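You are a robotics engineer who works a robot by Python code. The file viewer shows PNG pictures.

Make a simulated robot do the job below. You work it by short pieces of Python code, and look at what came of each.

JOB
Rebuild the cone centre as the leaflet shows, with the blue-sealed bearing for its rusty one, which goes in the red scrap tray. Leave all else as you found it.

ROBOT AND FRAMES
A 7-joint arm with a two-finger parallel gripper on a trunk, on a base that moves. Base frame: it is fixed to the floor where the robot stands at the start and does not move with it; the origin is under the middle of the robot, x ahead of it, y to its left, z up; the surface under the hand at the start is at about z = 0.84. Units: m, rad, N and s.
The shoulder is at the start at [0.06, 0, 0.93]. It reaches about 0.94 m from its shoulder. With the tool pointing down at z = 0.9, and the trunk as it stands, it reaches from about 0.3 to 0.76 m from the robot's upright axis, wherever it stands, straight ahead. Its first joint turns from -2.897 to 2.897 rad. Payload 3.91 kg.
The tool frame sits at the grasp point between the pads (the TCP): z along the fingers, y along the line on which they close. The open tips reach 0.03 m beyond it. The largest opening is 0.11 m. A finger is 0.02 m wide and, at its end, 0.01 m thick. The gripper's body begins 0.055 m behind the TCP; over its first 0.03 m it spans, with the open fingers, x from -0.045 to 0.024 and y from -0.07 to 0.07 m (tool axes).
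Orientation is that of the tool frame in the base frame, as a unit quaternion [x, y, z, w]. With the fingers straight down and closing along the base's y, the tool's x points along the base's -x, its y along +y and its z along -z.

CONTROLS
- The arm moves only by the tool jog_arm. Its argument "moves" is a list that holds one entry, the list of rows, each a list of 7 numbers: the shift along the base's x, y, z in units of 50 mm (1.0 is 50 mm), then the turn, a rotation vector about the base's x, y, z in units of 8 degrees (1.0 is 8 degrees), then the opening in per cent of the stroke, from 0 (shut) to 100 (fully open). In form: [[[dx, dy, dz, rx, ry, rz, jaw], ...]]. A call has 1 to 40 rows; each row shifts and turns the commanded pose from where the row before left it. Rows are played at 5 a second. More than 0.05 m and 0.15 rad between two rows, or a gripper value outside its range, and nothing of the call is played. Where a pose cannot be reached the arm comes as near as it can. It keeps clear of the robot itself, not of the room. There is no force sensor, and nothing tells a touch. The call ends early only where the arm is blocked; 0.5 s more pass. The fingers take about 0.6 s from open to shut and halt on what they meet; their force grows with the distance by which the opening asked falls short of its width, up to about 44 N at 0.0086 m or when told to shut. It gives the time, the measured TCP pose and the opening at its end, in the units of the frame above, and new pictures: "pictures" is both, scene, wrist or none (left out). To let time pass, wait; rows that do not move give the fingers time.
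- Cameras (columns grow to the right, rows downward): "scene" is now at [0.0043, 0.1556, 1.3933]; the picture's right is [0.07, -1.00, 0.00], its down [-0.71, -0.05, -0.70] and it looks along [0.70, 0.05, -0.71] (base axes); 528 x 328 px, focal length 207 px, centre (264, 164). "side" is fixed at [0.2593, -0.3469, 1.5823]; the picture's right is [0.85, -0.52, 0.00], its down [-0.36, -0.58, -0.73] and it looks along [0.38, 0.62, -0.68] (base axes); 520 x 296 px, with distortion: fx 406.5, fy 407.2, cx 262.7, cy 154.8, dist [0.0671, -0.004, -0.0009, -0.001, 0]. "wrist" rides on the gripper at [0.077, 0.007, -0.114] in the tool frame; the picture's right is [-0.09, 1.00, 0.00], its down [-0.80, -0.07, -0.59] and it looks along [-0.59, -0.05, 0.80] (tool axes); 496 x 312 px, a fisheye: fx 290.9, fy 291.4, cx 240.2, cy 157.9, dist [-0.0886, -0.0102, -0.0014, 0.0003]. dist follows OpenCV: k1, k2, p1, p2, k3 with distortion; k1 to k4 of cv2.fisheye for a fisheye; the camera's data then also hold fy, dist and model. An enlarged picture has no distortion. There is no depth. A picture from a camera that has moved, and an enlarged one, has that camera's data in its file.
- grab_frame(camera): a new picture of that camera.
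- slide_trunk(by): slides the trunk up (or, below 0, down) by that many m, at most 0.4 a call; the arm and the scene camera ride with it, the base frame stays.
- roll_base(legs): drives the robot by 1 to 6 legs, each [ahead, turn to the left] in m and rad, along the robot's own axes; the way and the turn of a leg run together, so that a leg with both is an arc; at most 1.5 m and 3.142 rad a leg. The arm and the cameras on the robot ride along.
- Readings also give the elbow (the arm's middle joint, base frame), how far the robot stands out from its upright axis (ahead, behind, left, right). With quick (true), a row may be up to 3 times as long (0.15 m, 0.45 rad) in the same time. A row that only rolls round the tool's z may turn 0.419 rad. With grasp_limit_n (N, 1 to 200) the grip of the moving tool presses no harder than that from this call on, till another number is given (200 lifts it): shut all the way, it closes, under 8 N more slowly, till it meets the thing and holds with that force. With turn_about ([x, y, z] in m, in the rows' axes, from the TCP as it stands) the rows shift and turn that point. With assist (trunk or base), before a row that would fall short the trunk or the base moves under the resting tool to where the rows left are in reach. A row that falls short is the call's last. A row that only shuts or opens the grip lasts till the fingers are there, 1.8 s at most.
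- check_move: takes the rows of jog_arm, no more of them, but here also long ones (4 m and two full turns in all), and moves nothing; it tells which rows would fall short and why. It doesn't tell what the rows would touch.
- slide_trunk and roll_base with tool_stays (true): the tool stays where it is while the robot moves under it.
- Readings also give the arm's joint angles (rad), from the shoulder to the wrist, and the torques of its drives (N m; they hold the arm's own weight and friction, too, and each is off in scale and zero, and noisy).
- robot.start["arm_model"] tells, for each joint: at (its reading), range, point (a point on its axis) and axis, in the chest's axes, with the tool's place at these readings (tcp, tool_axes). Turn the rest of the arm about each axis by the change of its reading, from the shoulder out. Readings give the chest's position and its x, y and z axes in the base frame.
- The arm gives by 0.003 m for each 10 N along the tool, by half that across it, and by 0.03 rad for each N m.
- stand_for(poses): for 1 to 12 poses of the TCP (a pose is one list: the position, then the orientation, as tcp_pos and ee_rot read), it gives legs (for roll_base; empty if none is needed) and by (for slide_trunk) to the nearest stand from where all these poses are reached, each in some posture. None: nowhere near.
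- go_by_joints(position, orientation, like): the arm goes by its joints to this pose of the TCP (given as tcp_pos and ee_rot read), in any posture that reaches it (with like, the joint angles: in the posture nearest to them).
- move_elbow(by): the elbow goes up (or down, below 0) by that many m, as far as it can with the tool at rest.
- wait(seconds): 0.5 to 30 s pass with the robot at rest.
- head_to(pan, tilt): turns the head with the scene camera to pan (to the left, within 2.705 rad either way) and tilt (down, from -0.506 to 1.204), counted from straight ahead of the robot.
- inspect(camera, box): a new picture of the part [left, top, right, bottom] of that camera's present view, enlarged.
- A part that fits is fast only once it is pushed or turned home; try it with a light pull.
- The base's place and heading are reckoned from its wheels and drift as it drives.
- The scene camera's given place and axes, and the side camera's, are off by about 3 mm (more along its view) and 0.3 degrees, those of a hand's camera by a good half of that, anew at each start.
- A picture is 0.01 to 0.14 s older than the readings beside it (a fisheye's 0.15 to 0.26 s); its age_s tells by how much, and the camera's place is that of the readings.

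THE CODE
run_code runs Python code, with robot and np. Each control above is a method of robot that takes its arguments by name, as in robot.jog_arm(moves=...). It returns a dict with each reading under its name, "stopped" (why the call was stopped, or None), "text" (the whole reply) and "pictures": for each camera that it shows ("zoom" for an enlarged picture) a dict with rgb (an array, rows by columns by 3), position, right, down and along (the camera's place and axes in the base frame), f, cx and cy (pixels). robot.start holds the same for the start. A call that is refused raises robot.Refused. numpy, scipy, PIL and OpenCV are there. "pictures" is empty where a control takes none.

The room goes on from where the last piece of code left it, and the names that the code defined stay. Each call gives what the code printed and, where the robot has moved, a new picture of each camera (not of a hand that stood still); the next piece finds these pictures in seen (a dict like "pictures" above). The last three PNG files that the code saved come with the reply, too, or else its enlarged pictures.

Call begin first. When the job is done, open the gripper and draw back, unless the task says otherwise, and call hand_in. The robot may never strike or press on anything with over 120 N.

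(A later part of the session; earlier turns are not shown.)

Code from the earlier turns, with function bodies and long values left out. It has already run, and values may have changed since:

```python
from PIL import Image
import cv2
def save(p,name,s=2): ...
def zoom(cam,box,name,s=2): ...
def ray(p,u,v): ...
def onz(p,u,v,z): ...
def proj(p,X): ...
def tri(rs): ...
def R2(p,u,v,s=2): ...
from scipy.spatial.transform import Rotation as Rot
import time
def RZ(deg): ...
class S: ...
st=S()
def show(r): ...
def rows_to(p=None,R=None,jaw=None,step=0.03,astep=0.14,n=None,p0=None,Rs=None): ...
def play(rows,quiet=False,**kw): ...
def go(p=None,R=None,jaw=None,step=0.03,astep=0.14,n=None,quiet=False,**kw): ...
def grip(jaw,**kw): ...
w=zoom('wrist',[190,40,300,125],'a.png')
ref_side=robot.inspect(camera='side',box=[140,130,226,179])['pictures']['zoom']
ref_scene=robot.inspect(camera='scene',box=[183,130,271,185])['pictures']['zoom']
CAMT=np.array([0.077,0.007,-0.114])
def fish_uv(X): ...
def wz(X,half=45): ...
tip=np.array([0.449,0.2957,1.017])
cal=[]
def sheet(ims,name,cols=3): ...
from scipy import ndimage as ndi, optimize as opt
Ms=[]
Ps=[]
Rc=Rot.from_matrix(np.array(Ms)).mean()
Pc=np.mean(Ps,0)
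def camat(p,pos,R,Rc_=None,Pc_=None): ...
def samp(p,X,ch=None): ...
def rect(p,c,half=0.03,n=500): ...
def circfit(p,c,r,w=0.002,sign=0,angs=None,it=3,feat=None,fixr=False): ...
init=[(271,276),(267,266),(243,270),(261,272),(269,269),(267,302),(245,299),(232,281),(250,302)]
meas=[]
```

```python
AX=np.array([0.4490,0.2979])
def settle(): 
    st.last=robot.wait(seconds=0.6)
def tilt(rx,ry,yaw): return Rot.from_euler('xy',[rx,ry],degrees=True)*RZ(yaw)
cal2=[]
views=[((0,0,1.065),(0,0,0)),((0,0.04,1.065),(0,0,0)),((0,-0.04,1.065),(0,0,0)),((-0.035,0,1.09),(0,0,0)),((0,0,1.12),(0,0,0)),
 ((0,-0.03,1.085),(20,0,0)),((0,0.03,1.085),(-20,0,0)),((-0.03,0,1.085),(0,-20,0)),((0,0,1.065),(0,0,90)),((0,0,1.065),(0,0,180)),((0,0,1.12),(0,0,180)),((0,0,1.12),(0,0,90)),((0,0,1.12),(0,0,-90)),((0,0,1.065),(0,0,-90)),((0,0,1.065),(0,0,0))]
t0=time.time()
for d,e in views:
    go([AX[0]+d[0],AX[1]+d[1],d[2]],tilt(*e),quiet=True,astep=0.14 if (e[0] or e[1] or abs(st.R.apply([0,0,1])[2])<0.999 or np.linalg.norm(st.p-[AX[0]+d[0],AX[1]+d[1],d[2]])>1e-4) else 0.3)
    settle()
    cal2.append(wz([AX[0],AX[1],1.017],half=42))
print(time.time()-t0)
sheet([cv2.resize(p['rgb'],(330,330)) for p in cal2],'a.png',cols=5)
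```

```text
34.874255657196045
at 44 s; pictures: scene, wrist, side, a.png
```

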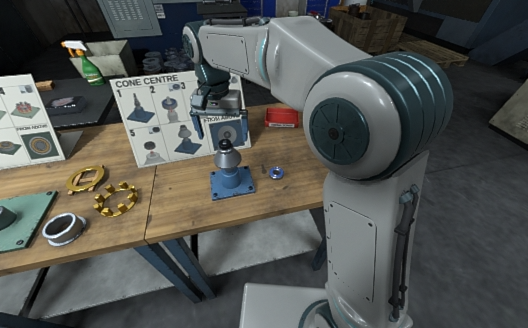

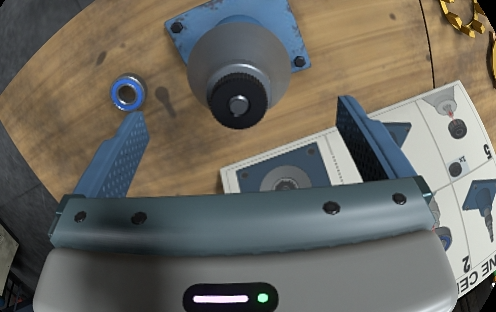

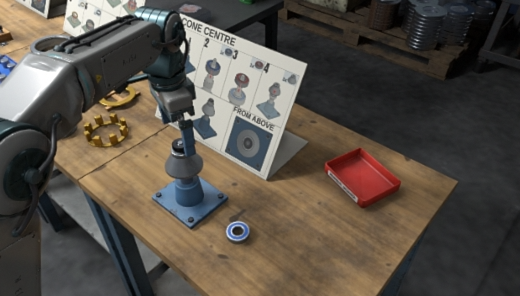

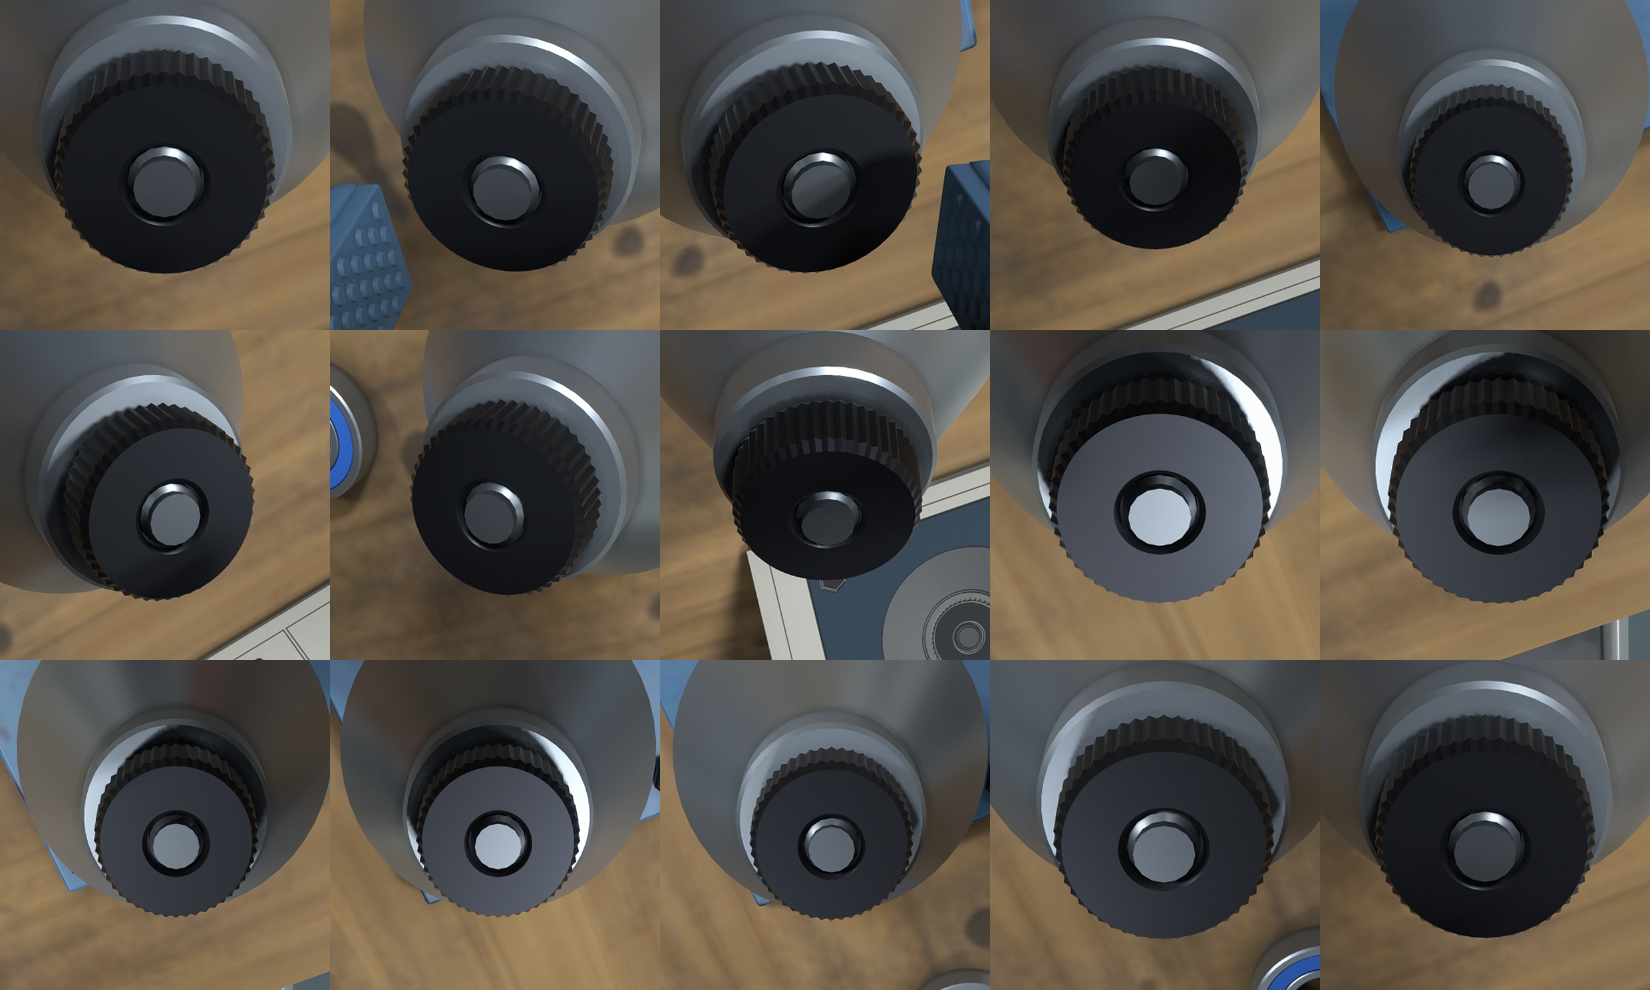

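```python
init2=[(164,186),(502,191),(820,189),(1155,180),(1492,184),(175,517),(491,516),(828,522),(1159,517),(1498,517),(176,846),(498,846),(832,850),(1164,853),(1485,852)]
for i,(p,uv) in enumerate(zip(cal2,init2)):
    u=(uv[0]-i%5*330)*496/330; v=(uv[1]-i//5*330)*496/330
    q=camat(p,p['cmd_p'],p['cmd_R'])
    c,r,e=circfit(q,onz(q,u,v,1.017),0.00515,w=0.0004,sign=0,fixr=True)
    c,r,e=circfit(q,c,0.00515,w=0.0003,sign=0,it=1)
    p['uv']=proj(q,c); p['r']=r
    print(c,round(r*1e3,3),round(e*1e3,3),np.round((p['tcp']-p['cmd_p'])*1e3,1),np.round(np.degrees((Rot.from_quat(p['rot'])*p['cmd_R'].inv()).as_rotvec()),2))
allp=cal2
def res(x):
    out=[]
    Rc_=Rc*Rot.from_rotvec(x[3:6]);Pc_=Pc+x[6:9]
    for p in allp:
        q=camat(p,p['cmd_p'],p['cmd_R'],Rc_,Pc_)
        d=(x[:3]-q['position'])@q['along']
        out+=list((proj(q,x[:3])-p['uv'])*d/p['f']/0.0003)
    out+=list(x[3:6]/0.003)+list(x[6:9]/0.002)
    return np.array(out)
s=opt.least_squares(res,[0.449,0.298,1.017,0,0,0,0,0,0],x_scale=0.001)
print(s.x, np.round(s.fun[:-6].reshape(-1,2).T*0.3,2)); print(np.sqrt(np.diag(np.linalg.inv(s.jac.T@s.jac))))
```

```text
[0.4511 0.2966 1.017 ] 5.15 0.025 [-0.7 -1.1 -0.3] [ 0.    0.   -0.11]
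[0.4507 0.2957 1.017 ] 5.234 0.071 [-1.   0.   0.3] [ 0.    0.   -0.11]
[0.4508 0.2987 1.017 ] 5.116 0.026 [ 0.  -1.8  0.6] [ 0.    0.   -0.11]
[0.4507 0.2975 1.017 ] 5.114 0.032 [ 0.1 -1.2  0.6] [ 0.    0.   -0.11]
[0.45   0.2979 1.017 ] 5.104 0.025 [-0.4 -1.8 -1.2] [ 0.    0.   -0.11]
[0.451  0.2991 1.017 ] 5.141 0.028 [-1.1 -0.5  0.1] [-0.19 -0.02  0.11]
[0.4498 0.2956 1.017 ] 5.18 0.089 [ 0.3 -1.6  0.6] [0.08 0.   0.  ]
[0.4523 0.2976 1.017 ] 5.215 0.116 [-1.1 -1.  -0.8] [-0.09 -0.15 -0.13]
[0.4494 0.2998 1.017 ] 5.188 0.025 [-2.2 -1.5 -0.5] [ 0.16 -0.   -0.08]
[0.447  0.2968 1.017 ] 5.181 0.03 [-0.6  0.2 -0.7] [-0.11  0.    0.  ]
[0.4479 0.2968 1.017 ] 5.143 0.027 [-0.6 -0.4 -2.1] [-0.11  0.    0.  ]
[0.4497 0.2988 1.017 ] 5.146 0.026 [-0.4 -1.6 -0.8] [0.08 0.08 0.24]
[0.449  0.2961 1.017 ] 5.131 0.029 [-1.8 -0.7  0.5] [-0.16 -0.32  0.16]
[0.4492 0.2947 1.017 ] 5.164 0.023 [-0.3 -0.8 -0.4] [-0.24 -0.24  0.16]
[0.4519 0.2967 1.017 ] 5.15 0.026 [-2.4 -1.2 -1.3] [ 0.   -0.11 -0.11]
[ 0.449   0.2972  1.021  -0.0035 -0.0013 -0.0006 -0.0001  0.0001  0.0017] [[ 0.51  0.18 -0.09 -0.17 -0.55 -0.16  0.07 -0.37  0.27 -0.44 -0.27  0.76  0.12 -0.27  0.41]
 [-0.07  0.25  0.25  0.74  0.17 -0.26  0.77  0.38 -0.51 -0.01  0.05 -0.56  0.04 -0.41 -0.83]]
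[0.0001 0.0001 0.0005 0.0023 0.0024 0.0024 0.0006 0.0005 0.0008]
at 44 s; pictures: none, as the robot has not moved
```

```python
Rc=Rc*Rot.from_rotvec(s.x[3:6]);Pc=Pc+s.x[6:9]; TIP=s.x[:3].copy(); AX=TIP[:2].copy()
def cam(p): return camat(p,p['cmd_p'],p['cmd_R'])
def shiftcam(p,uv,X):
    # move the camera sideways so that X lands on uv
    o,d=ray(p,*uv); Y=o+d*((X-o)@d); q=dict(p); q['position']=o+(X-Y); return q
def profile(p,ax,z0,z1,rmax=0.05,sc=8000,name=None):
    # the plane through the axis and the camera: near side is to the left
    e=np.array(p['position'])[:2]-ax; e/=np.linalg.norm(e)
    return e
def circ_rz(p,ax,pts):
    # pts on one circle round the axis -> r,z
    def f(x): return [np.linalg.norm(onz(p,u,v,x[1])[:2]-ax)-x[0] for u,v in pts]
    s=opt.least_squares(f,[0.02,1.0],x_scale=0.001); return s.x,np.round(s.fun*1e3,2)
def overlay(p,ax,circs,name=None,s=2):
    im=cv2.resize(np.asarray(p['rgb']),None,fx=s,fy=s,interpolation=cv2.INTER_CUBIC).copy()
    a=np.radians(np.arange(0,360,5))
    for k,(r,z) in enumerate(circs):
        uv=(proj(p,np.stack([ax[0]+r*np.cos(a),ax[1]+r*np.sin(a),z+0*a],-1))+0.5)*s-0.5
        col=[(255,0,0),(0,255,0),(255,255,0),(0,255,255),(255,0,255),(255,128,0)][k%6]
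        for u,v in uv: cv2.circle(im,(int(round(u*4)),int(round(v*4))),4,col,-1,cv2.LINE_AA,2)
    if name: Image.fromarray(im).save(name)
    return im
q=shiftcam(cam(cal2[7]),cal2[7]['uv'],TIP)
overlay(q,AX,[(0.005,1.021),(0.0167,1.019),(0.018,1.003),(0.021,1.003),(0.022,0.99)],'a.png')
save(ref_side,'b.png'); save(ref_scene,'c.png')
```

```text
at 44 s; pictures: a.png, b.png, c.png
```

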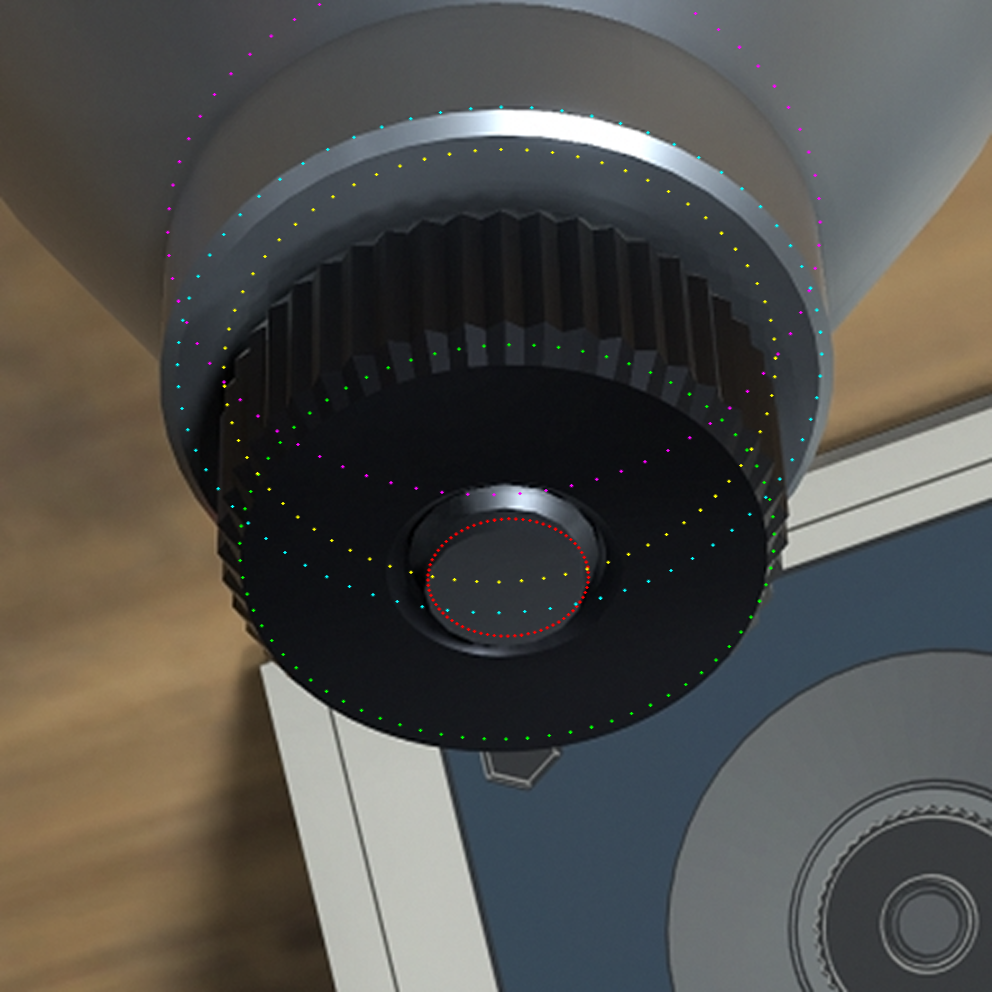

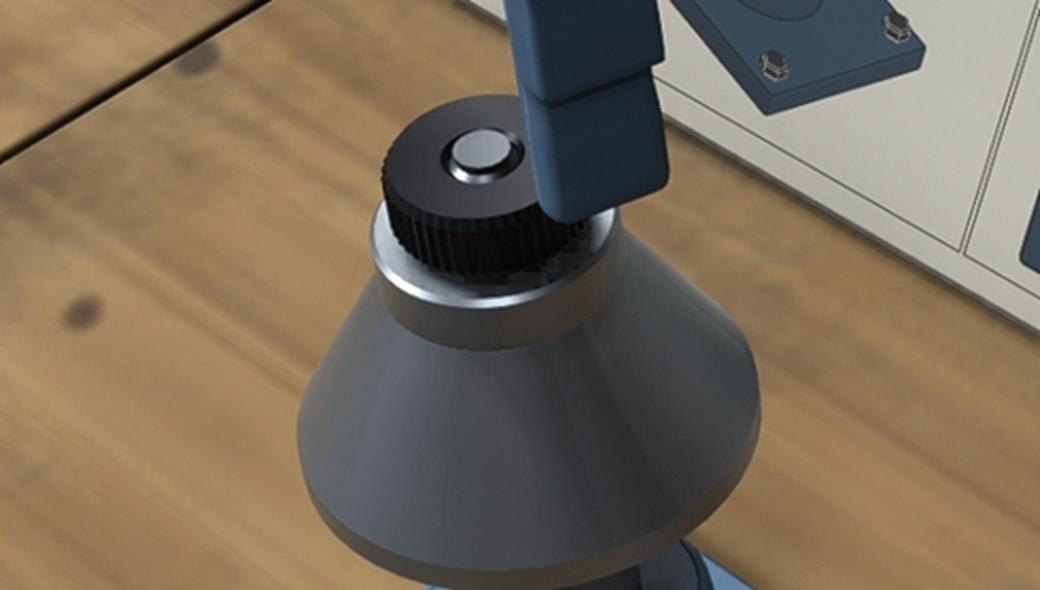

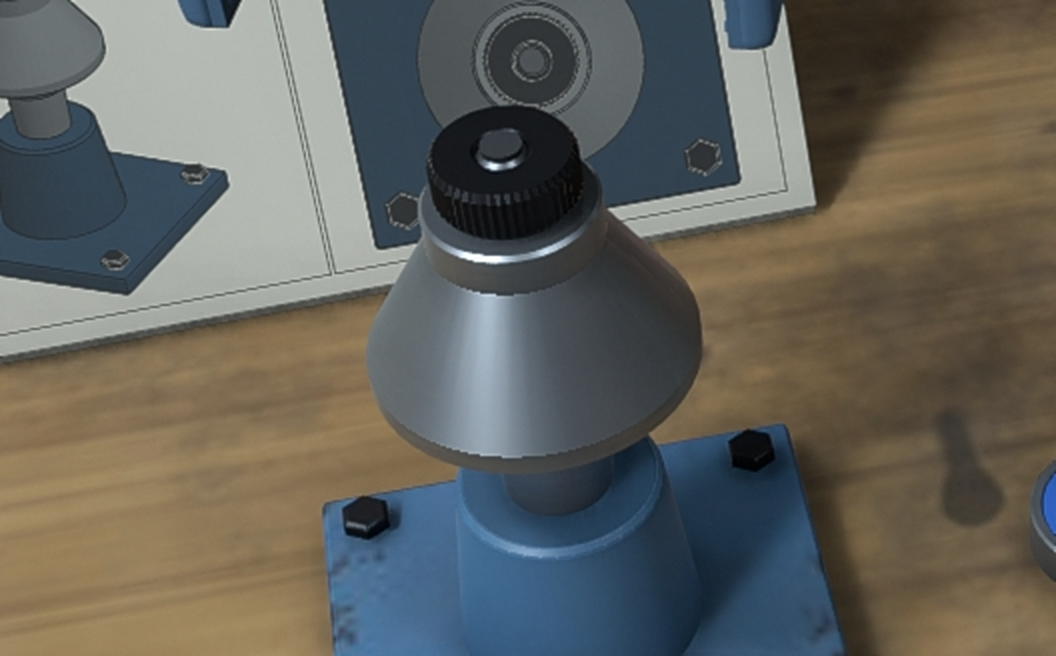

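```python
def h(pts): return [((u+.5)/2-.5,(v+.5)/2-.5) for u,v in pts]
qs=shiftcam(ref_side,h([(482,150)])[0],TIP); qh=shiftcam(ref_scene,h([(501,145)])[0],TIP)
print('side shift',qs['position']-ref_side['position'],'head shift',qh['position']-ref_scene['position'])
SIDE_D=qs['position']-ref_side['position']
print('nut top',circ_rz(qs,AX,h([(388,165),(483,95),(480,217),(410,199),(420,117)])))
print('cone top outer',circ_rz(qs,AX,h([(370,233),(490,307),(619,222),(410,286),(580,281)])))
print('neck bottom',circ_rz(qs,AX,h([(380,285),(500,351),(625,270),(420,331),(590,322)])))
print('rim top',circ_rz(qs,AX,h([(297,430),(530,570),(760,405),(380,541),(680,515)])))
qw=shiftcam(cam(cal2[7]),h([(508,583)])[0],TIP)
print('w nut top',circ_rz(qw,AX,h([(242,555),(510,365),(767,560),(500,750)])))
print('w cone top',circ_rz(qw,AX,h([(174,385),(510,135),(822,385),(300,206)])))
print('w cone top outer',circ_rz(qw,AX,h([(161,380),(510,108),(833,380)])))
overlay(qs,AX,[(0.0165,1.0195),(0.018,1.0065),(0.022,1.004),(0.022,0.993),(0.042,0.958),(0.042,0.953)],'a.png')
overlay(qh,AX,[(0.0165,1.0195),(0.018,1.0065),(0.022,1.004),(0.022,0.993),(0.042,0.958),(0.042,0.953)],'b.png')
```

```text
side shift [0.001  0.0036 0.0045] head shift [0.0001 0.0008 0.0004]
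nut top (array([0.0162, 1.0199]), array([ 0.18,  0.03,  0.15, -0.29, -0.06]))
cone top outer (array([0.0217, 1.0037]), array([ 0.23, -0.  ,  0.08, -1.19,  0.89]))
neck bottom (array([0.0216, 0.9931]), array([ 0.18,  0.07,  0.12, -1.07,  0.7 ]))
rim top (array([0.0419, 0.9589]), array([-0.05,  0.46,  0.47, -0.98,  0.1 ]))
w nut top (array([0.0164, 1.02  ]), array([ 0.17, -0.02, -0.16,  0.  ]))
w cone top (array([0.0209, 1.0056]), array([ 0.22,  0.35, -0.11, -0.45]))
w cone top outer (array([0.0219, 1.0038]), array([ 0.16, -0.02, -0.14]))
at 44 s; pictures: a.png, b.png
```

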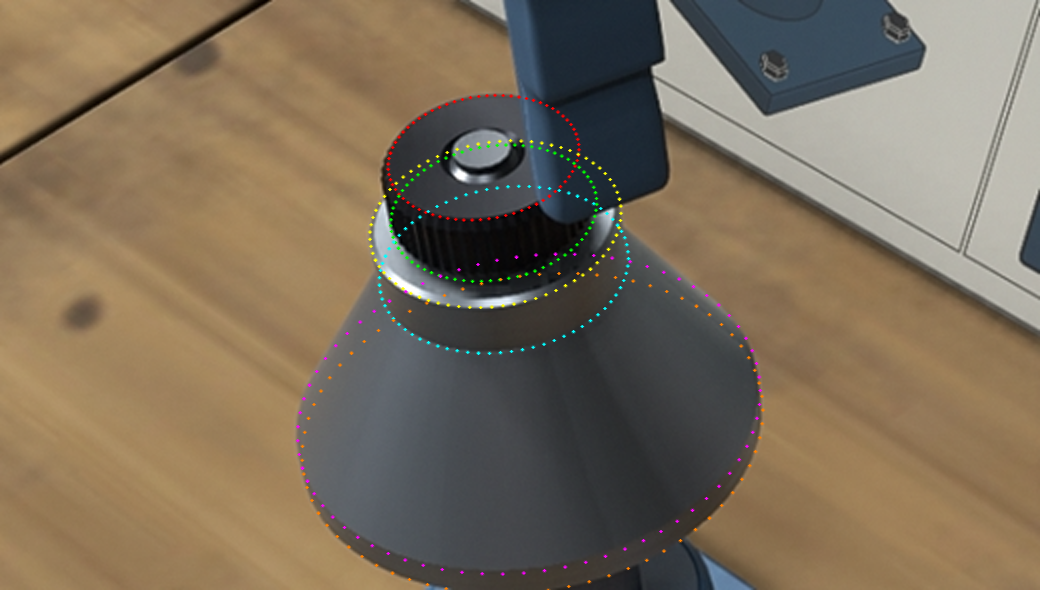

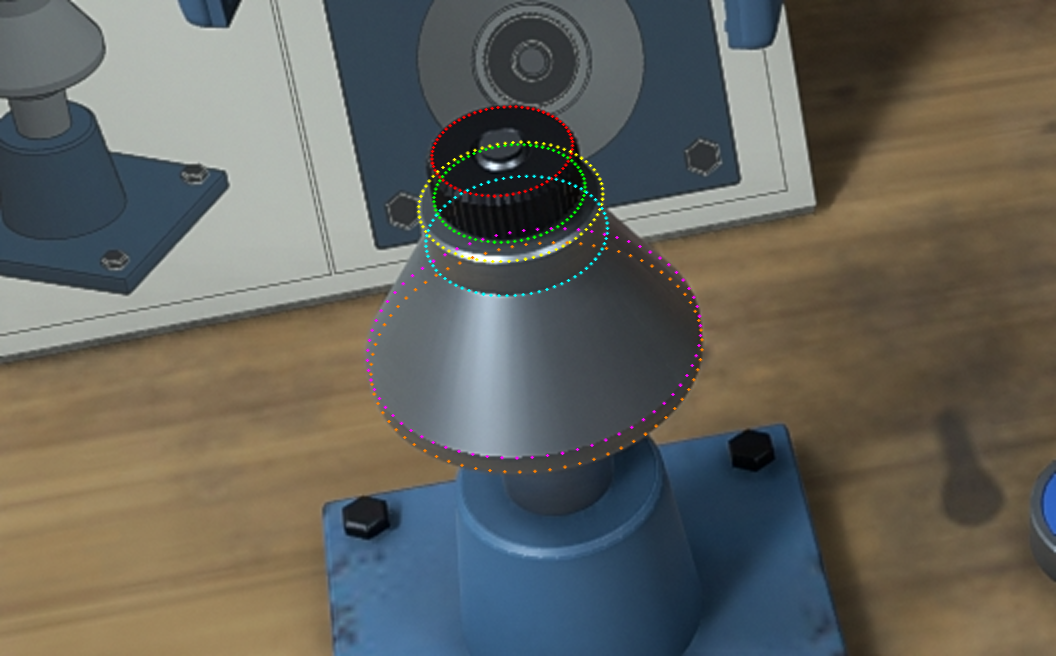

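```python
def jw(w): return w/0.11*100
go([AX[0],AX[1],1.065],RZ(-120),jaw=jw(0.056),astep=0.3)
go([AX[0],AX[1],1.042],step=0.008); settle()
def tips(p,op,name):
    im=cv2.resize(np.asarray(p['rgb']),None,fx=2,fy=2,interpolation=cv2.INTER_CUBIC).copy()
    for sy in (-1,1):
        for x in (-0.01,0.01):
            for y in (op/2,op/2+0.01):
                u,v=(proj(p,st.p+st.R.apply([x,sy*y,0.03]))+.5)*2-.5
                cv2.circle(im,(int(u),int(v)),3,(255,0,0),-1)
    Image.fromarray(im).save(name)
w=wz([AX[0],AX[1],1.015],half=85); tips(cam(w),st.last['opening'],'a.png')
def sidez(box=[140,120,226,169]):
    p=dict(robot.inspect(camera='side',box=box)['pictures']['zoom']); p['position']=p['position']+SIDE_D; return p
tips(sidez(),st.last['opening'],'b.png')
```

```text
t 46.1 tcp [0.4482 0.2963 1.0639] err_mm [-0.8 -0.9 -1.1] rot_err_deg [-0.02  0.26 -0.16] open 0.0563 stop None
   q [-0.674, 0.269, -0.03, 1.457, 0.01, 1.419, 2.74] tq [0.71, -13.28, 0.11, -5.56, -0.05, -0.06, 0.01]
t 47.1 tcp [0.4478 0.2953 1.0406] err_mm [-1.2 -1.9 -1.4] rot_err_deg [0.08 0.31 0.16] open 0.0563 stop None
   q [-0.674, 0.272, -0.028, 1.518, 0.009, 1.356, 2.735] tq [0.47, -13.33, 0.0, -5.28, 0.0, -0.06, 0.07]
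at 48 s; pictures: scene, wrist, side, a.png, b.png
```

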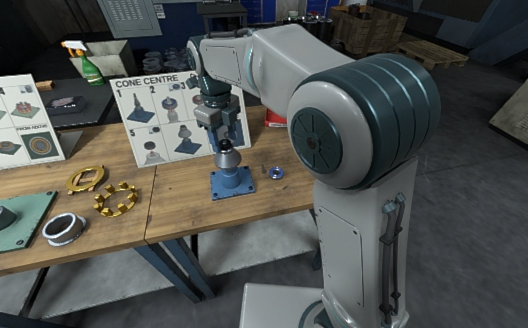

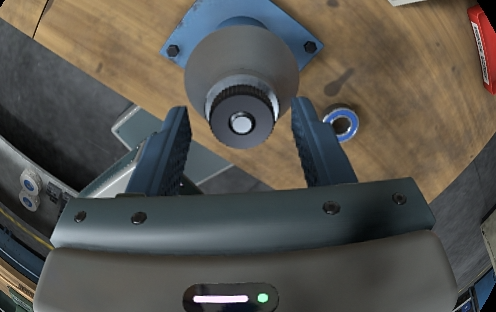

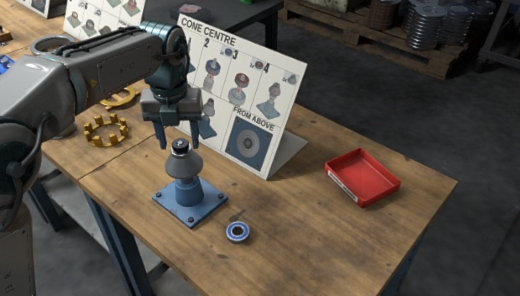

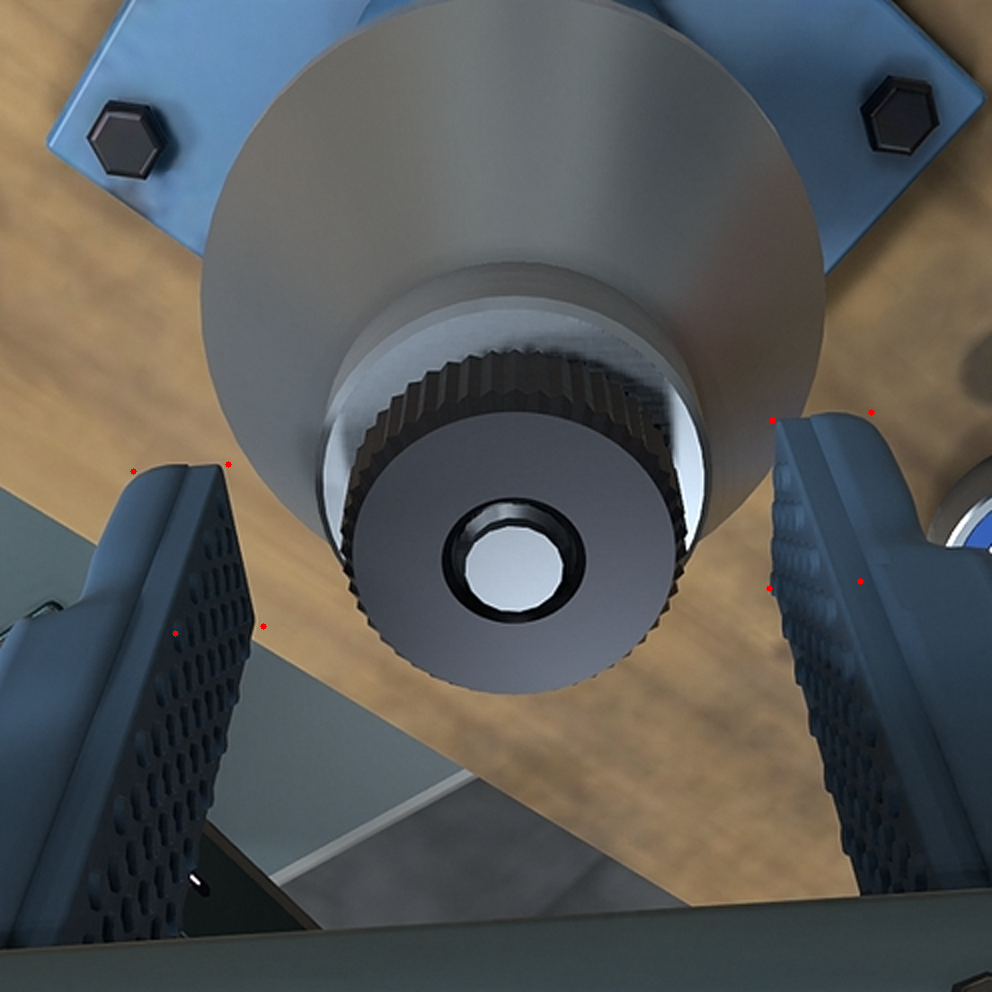

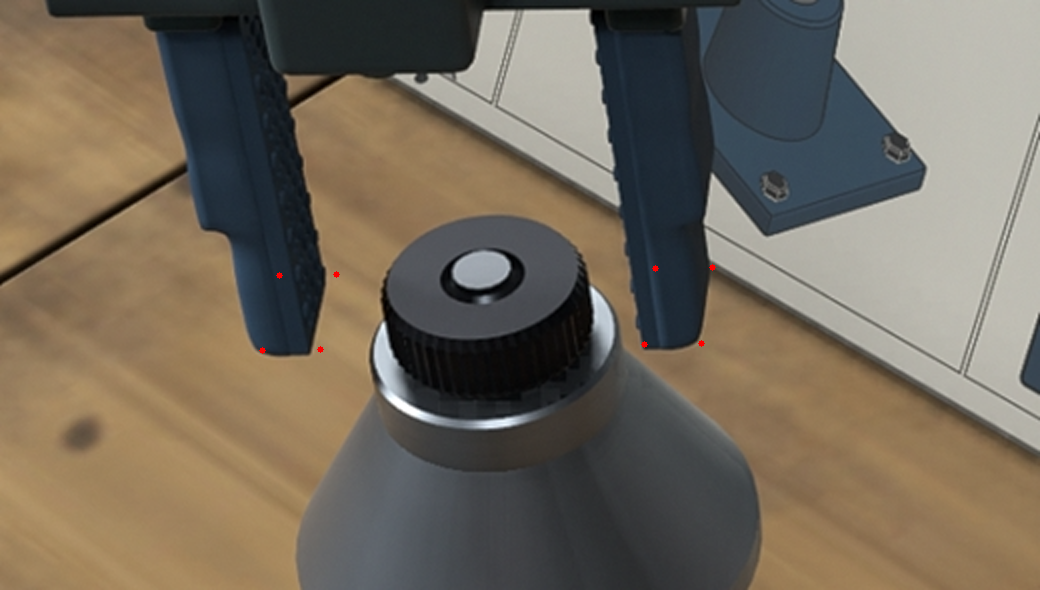

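```python
go([AX[0],AX[1],1.0385])
r=grip(0,grasp_limit_n=35)
w0=wz([AX[0],AX[1],1.015],half=60)
for k in range(3):
    r=go([AX[0],AX[1],1.0385+0.0001*(k+1)],RZ(-120+20*(k+1)),astep=0.12)
w1=wz([AX[0],AX[1],1.015],half=60)
sheet([w0['rgb'],w1['rgb']],'a.png',cols=2)
save(sidez(),'b.png')
```

```text
t 48.4 tcp [0.4487 0.295  1.0374] err_mm [-0.3 -2.2 -1.1] rot_err_deg [0.08 0.31 0.16] open 0.0563 stop None
   q [-0.672, 0.272, -0.028, 1.527, 0.01, 1.346, 2.733] tq [0.56, -13.16, -0.05, -5.58, 0.01, -0.05, 0.09]
t 49.3 tcp [0.4482 0.2948 1.0389] err_mm [-0.8 -2.4  0.4] rot_err_deg [-0.11  0.2   0.16] open 0.0347 stop None
   q [-0.672, 0.274, -0.028, 1.525, 0.009, 1.346, 2.733] tq [0.65, -13.05, 0.3, -5.5, 0.21, -0.01, 0.04]
t 50.3 tcp [0.4484 0.295  1.0389] err_mm [-0.6 -2.2  0.3] rot_err_deg [-0.16  0.01 -0.23] open 0.035 stop None
   q [-0.639, 0.274, 0.016, 1.524, -0.007, 1.346, 2.405] tq [0.35, -13.16, 0.6, -5.58, 0.05, -0.1, -0.12]
t 51.4 tcp [0.4486 0.2949 1.039 ] err_mm [-0.4 -2.3  0.3] rot_err_deg [0.07 0.09 0.14] open 0.035 stop None
   q [-0.599, 0.274, 0.065, 1.525, -0.017, 1.344, 2.058] tq [0.29, -13.45, 0.35, -5.15, 0.25, -0.17, 0.08]
t 52.3 tcp [0.4481 0.2962 1.0374] err_mm [-0.9 -1.  -1.4] rot_err_deg [ 0.02  0.26 -0.1 ] open 0.035 stop None
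   q [-0.564, 0.274, 0.11, 1.525, -0.03, 1.344, 1.723] tq [0.84, -13.02, 0.45, -5.52, -0.04, -0.03, 0.02]
at 52 s; pictures: scene, wrist, side, a.png, b.png
```

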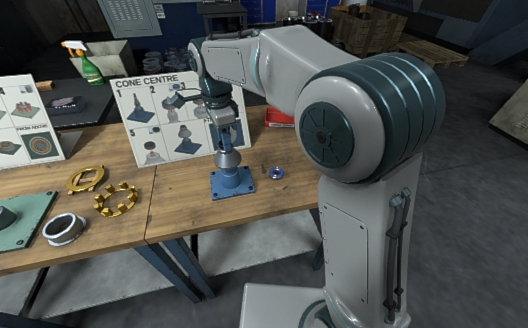

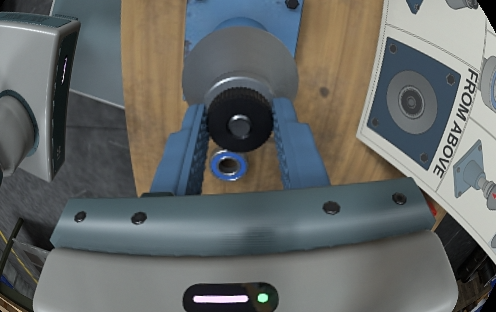

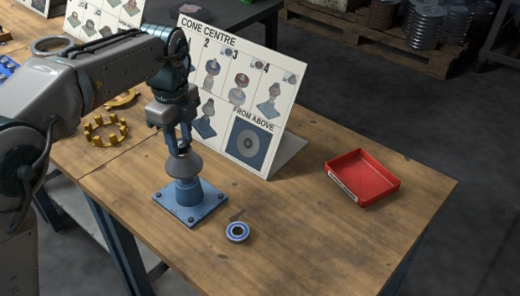

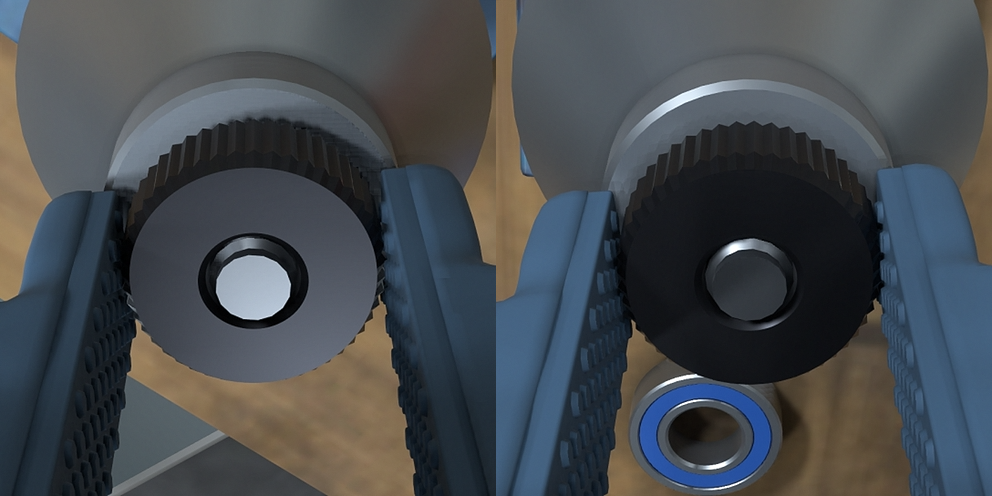

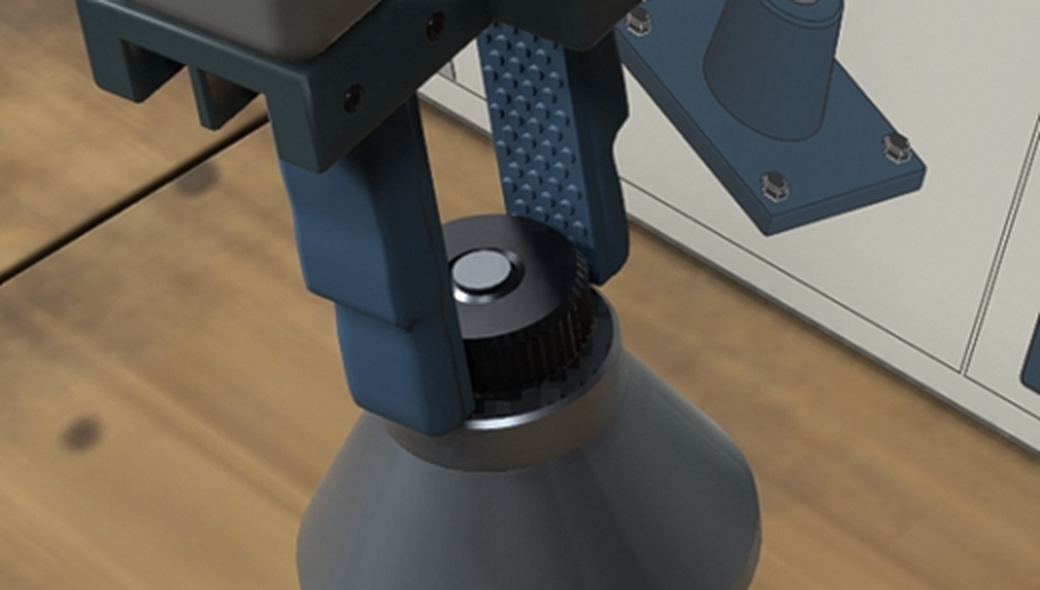

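```python
st.yaw=-60.
def turn(to,dz=0.,dstep=15.,xy=None,jaw=None,quiet=False,**kw):
    n=max(1,int(np.ceil(abs(to-st.yaw)/dstep-1e-9))); da=(to-st.yaw)/n
    dxy=np.zeros(2) if xy is None else np.array(xy)-st.p[:2]
    j=st.jaw if jaw is None else jaw
    rows=[[float(dxy[0]/n/0.05),float(dxy[1]/n/0.05),float(dz/n/0.05),0.,0.,float(da/8),float(j)] for i in range(n)]
    r=play(rows,quiet=quiet,**kw); st.yaw=to
    return r
turn(180,dz=0.00175*240/360)
grip(jw(0.05))
def nutz(zg):
    p=sidez(); best=None
    # centre of the nut's top face, taken on the axis
    c,r,e=circfit(p,[AX[0],AX[1],zg],0.0163,w=0.001,sign=-1)
    o,d=ray(p,*proj(p,c)); t=((AX-o[:2])@d[:2])/(d[:2]@d[:2]); X=o+t*d
    return p,X,r,e
turn(-120,dstep=23)
p,X,r,e=nutz(1.0214); print(X,r,e)
overlay(p,AX,[(0.0163,X[2]),(0.0163,1.0199)],'a.png')
save(wz([AX[0],AX[1],1.015],half=60),'b.png')
```

```text
t 55.8 tcp [0.4475 0.2961 1.0395] err_mm [-1.5 -1.1 -0.5] rot_err_deg [0.11 0.11 0.11] open 0.035 stop None
   q [-0.049, 0.354, 0.799, 1.524, -0.253, 1.374, -2.276] tq [1.35, -13.16, 2.17, -6.36, -0.17, -0.12, 0.03]
t 56.4 tcp [0.4484 0.2962 1.0402] err_mm [-0.6 -1.   0.2] rot_err_deg [ 0.11 -0.    0.23] open 0.0502 stop None
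   q [-0.049, 0.354, 0.801, 1.522, -0.253, 1.375, -2.278] tq [0.23, -12.0, 1.89, -5.2, -0.01, 0.02, 0.1]
t 59.6 tcp [0.4484 0.2961 1.0398] err_mm [-0.6 -1.1 -0.2] rot_err_deg [-0.21  0.14 -0.16] open 0.0502 stop None
   q [-0.665, 0.274, -0.017, 1.52, 0.003, 1.349, 2.745] tq [1.01, -13.1, 0.14, -5.46, 0.02, 0.02, 0.02]
[0.4489 0.2973 1.0206] 0.016178232865855076 0.00011524145273475103
at 60 s; pictures: scene, wrist, side, a.png, b.png
```

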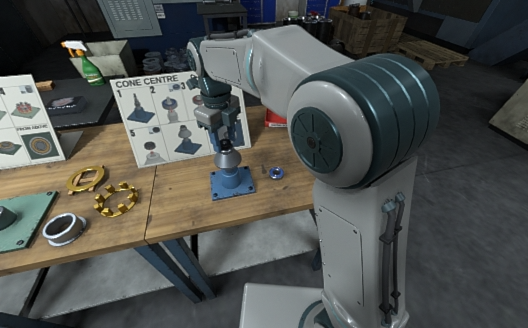

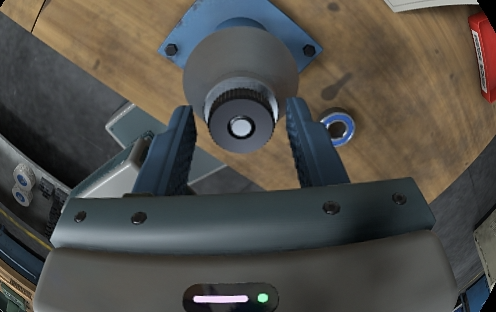

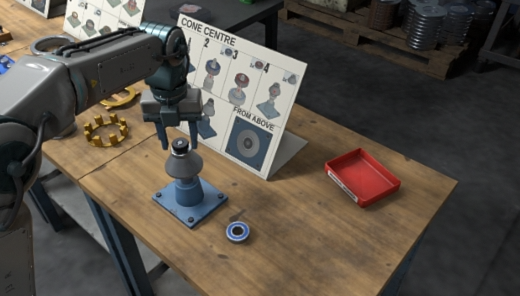

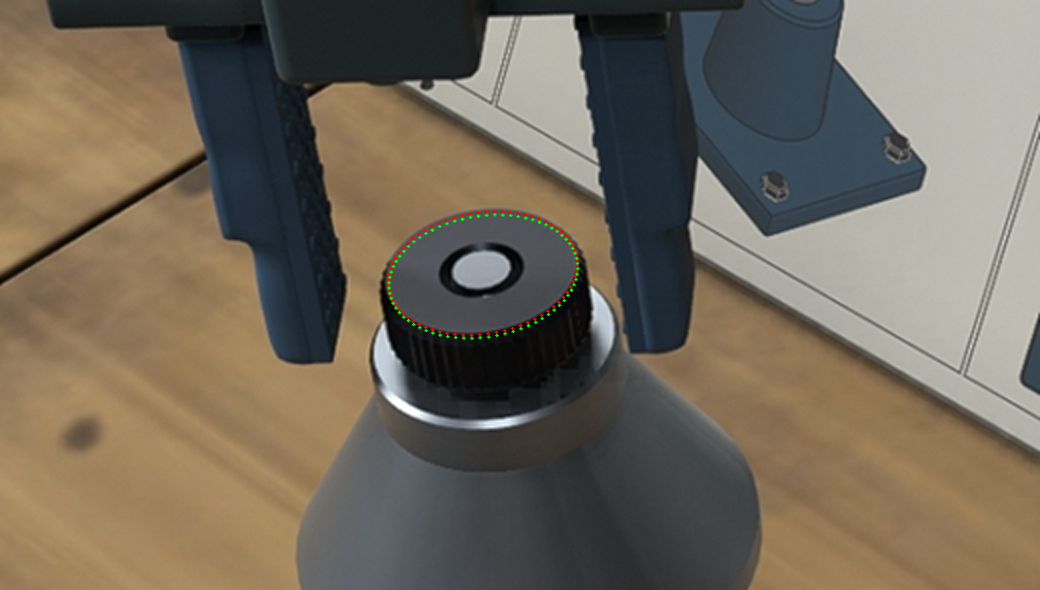

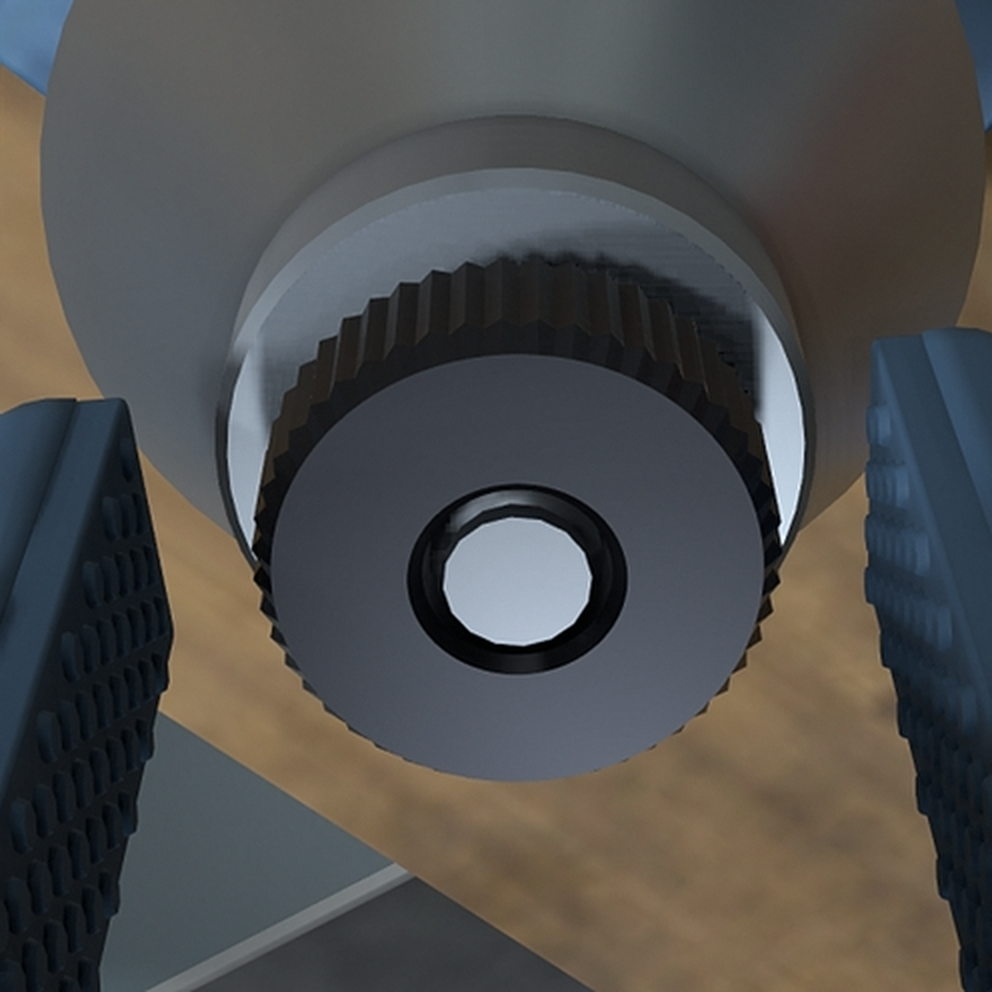

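```python
def nutz(zg,p=None,angs=None):
    p=sidez() if p is None else p
    best=None
    a=np.radians(np.arange(0,360,4.) if angs is None else np.array(angs,float))
    zs=zg+np.arange(-0.004,0.004,0.00005); sc=[]
    for z in zs:
        f=lambda r:np.log(samp(p,np.stack([AX[0]+r*np.cos(a),AX[1]+r*np.sin(a),z+0*a],-1)).mean(-1)+15)
        sc.append((f(0.0078)-f(0.0070)).mean()+np.abs(f(0.0159)-f(0.0167)).mean())
    return p,zs[int(np.argmax(sc))]
p,z=nutz(1.0214); print('now',z,'ref',nutz(1.02,qs)[1])
total=300
grip(0,grasp_limit_n=25)
turn(180,dz=0.00175*300/360); total+=300
pa=wz([AX[0],AX[1],1.02],half=60); sa=sidez()
go(st.p+[0,0,0.002]); settle()
pb=wz([AX[0],AX[1],1.02],half=60); sb=sidez()
go(st.p-[0,0,0.002])
sheet([pa['rgb'],pb['rgb']],'a.png',cols=2); sheet([sa['rgb'],sb['rgb']],'b.png',cols=2)
```

```text
now 1.02105 ref 1.0199
t 60.8 tcp [0.4497 0.2956 1.0381] err_mm [ 0.7 -1.6 -1.9] rot_err_deg [-0.21  0.14 -0.16] open 0.0349 stop None
   q [-0.665, 0.276, -0.016, 1.52, 0.003, 1.349, 2.745] tq [0.28, -13.42, 0.2, -5.48, 0.01, -0.08, 0.09]
t 65.3 tcp [0.4486 0.2964 1.0415] err_mm [-0.4 -0.8  0.1] rot_err_deg [0.   0.11 0.11] open 0.0349 stop None
   q [-0.054, 0.353, 0.794, 1.52, -0.253, 1.377, -2.278] tq [0.08, -13.18, 2.6, -5.63, 0.29, 0.26, 0.02]
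t 65.6 tcp [0.4486 0.2964 1.0415] err_mm [-0.4 -0.8 -1.9] rot_err_deg [0.   0.11 0.11] open 0.0349 stop None
   q [-0.054, 0.353, 0.794, 1.52, -0.253, 1.377, -2.278] tq [0.1, -14.8, 2.78, -6.24, 0.47, 0.21, 0.03]
t 66.6 tcp [0.4485 0.2964 1.0415] err_mm [-0.5 -0.8  0.1] rot_err_deg [0.   0.11 0.  ] open 0.0349 stop None
   q [-0.054, 0.351, 0.794, 1.52, -0.251, 1.375, -2.278] tq [-0.46, -13.1, 2.74, -5.4, 0.32, 0.16, 0.12]
at 67 s; pictures: scene, wrist, side, a.png, b.png
```

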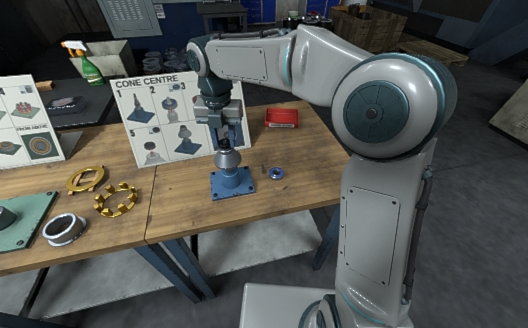

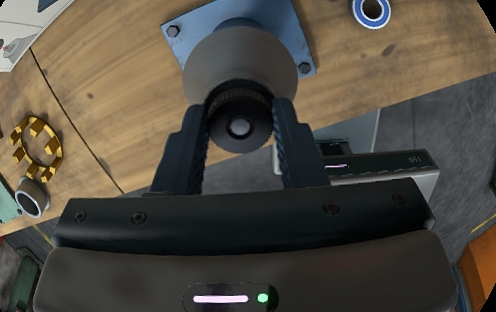

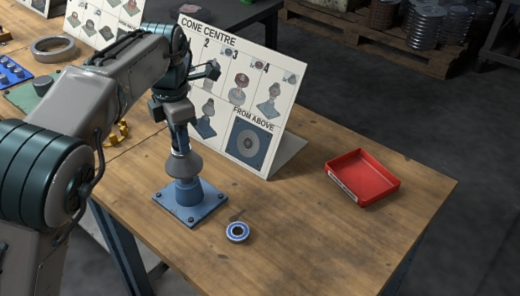

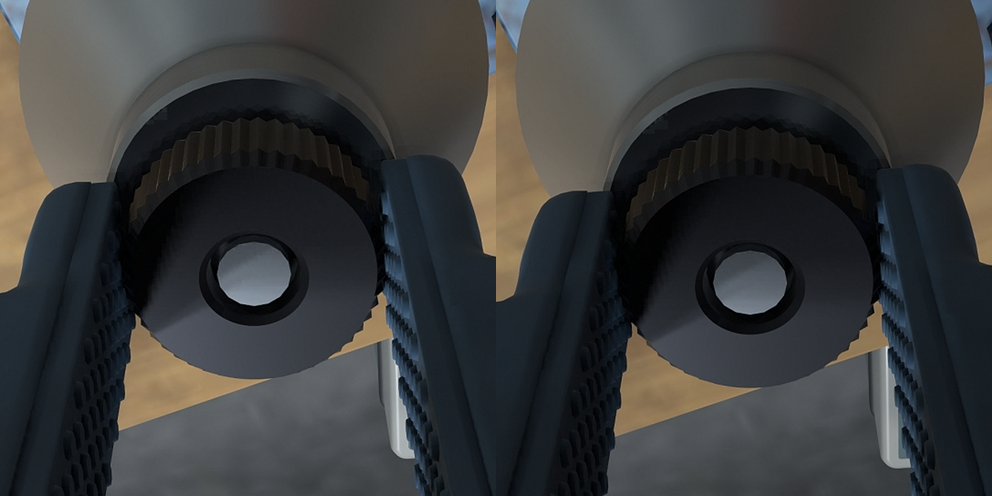

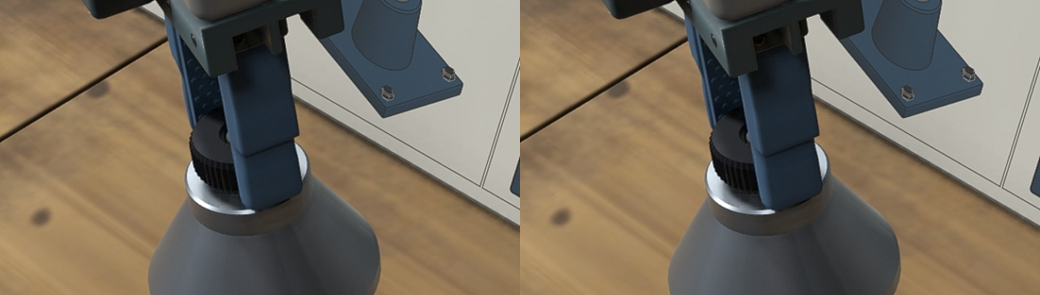

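```python
log=[]
def pulltest(d=0.003):
    a=np.array(st.last['tcp_pos']); 
    go(st.p+[0,0,d],quiet=True); settle()
    b=np.array(st.last['tcp_pos']); tq=st.last['joint torques']
    return b[2]-a[2],b[2]-st.p[2],tq
zn=1.0224; PITCH=0.0015
def unscrew_stroke():
    global zn,total
    grip(jw(0.05),quiet=True); turn(-120,dstep=23,quiet=True)
    p,zn=nutz(zn); log.append((total,zn))
    go([AX[0],AX[1],zn+0.0185],quiet=True)
    grip(0,grasp_limit_n=25,quiet=True)
    turn(180,dz=PITCH*300/360,quiet=True); total+=300; zn+=PITCH*300/360
    d,e,tq=pulltest()
    print('before',log[-1],'total',total,'pull',round(d*1e3,1),round(e*1e3,1),tq,st.last['opening'])
    if e>-0.0016: return True,p
    go(st.p-[0,0,0.003],quiet=True)
    return False,p
ims=[]
for k in range(3):
    free,p=unscrew_stroke(); ims.append(p['rgb'])
    if free: break
sheet(ims,'a.png',cols=2)
```

```text
before (600, np.float64(1.0225)) total 900 pull 0.0 -3.2 [0.72, -16.42, 2.34, -8.31, -0.25, -0.34, 0.11] 0.0349
before (900, np.float64(1.02385)) total 1200 pull 0.1 -2.3 [0.59, -16.27, 2.54, -8.54, -0.1, -0.38, 0.08] 0.035
before (1200, np.float64(1.02535)) total 1500 pull 2.8 1.5 [0.63, -12.7, 1.89, -5.47, -0.02, -0.03, 0.05] 0.0349
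at 102 s; pictures: scene, wrist, side, a.png
```

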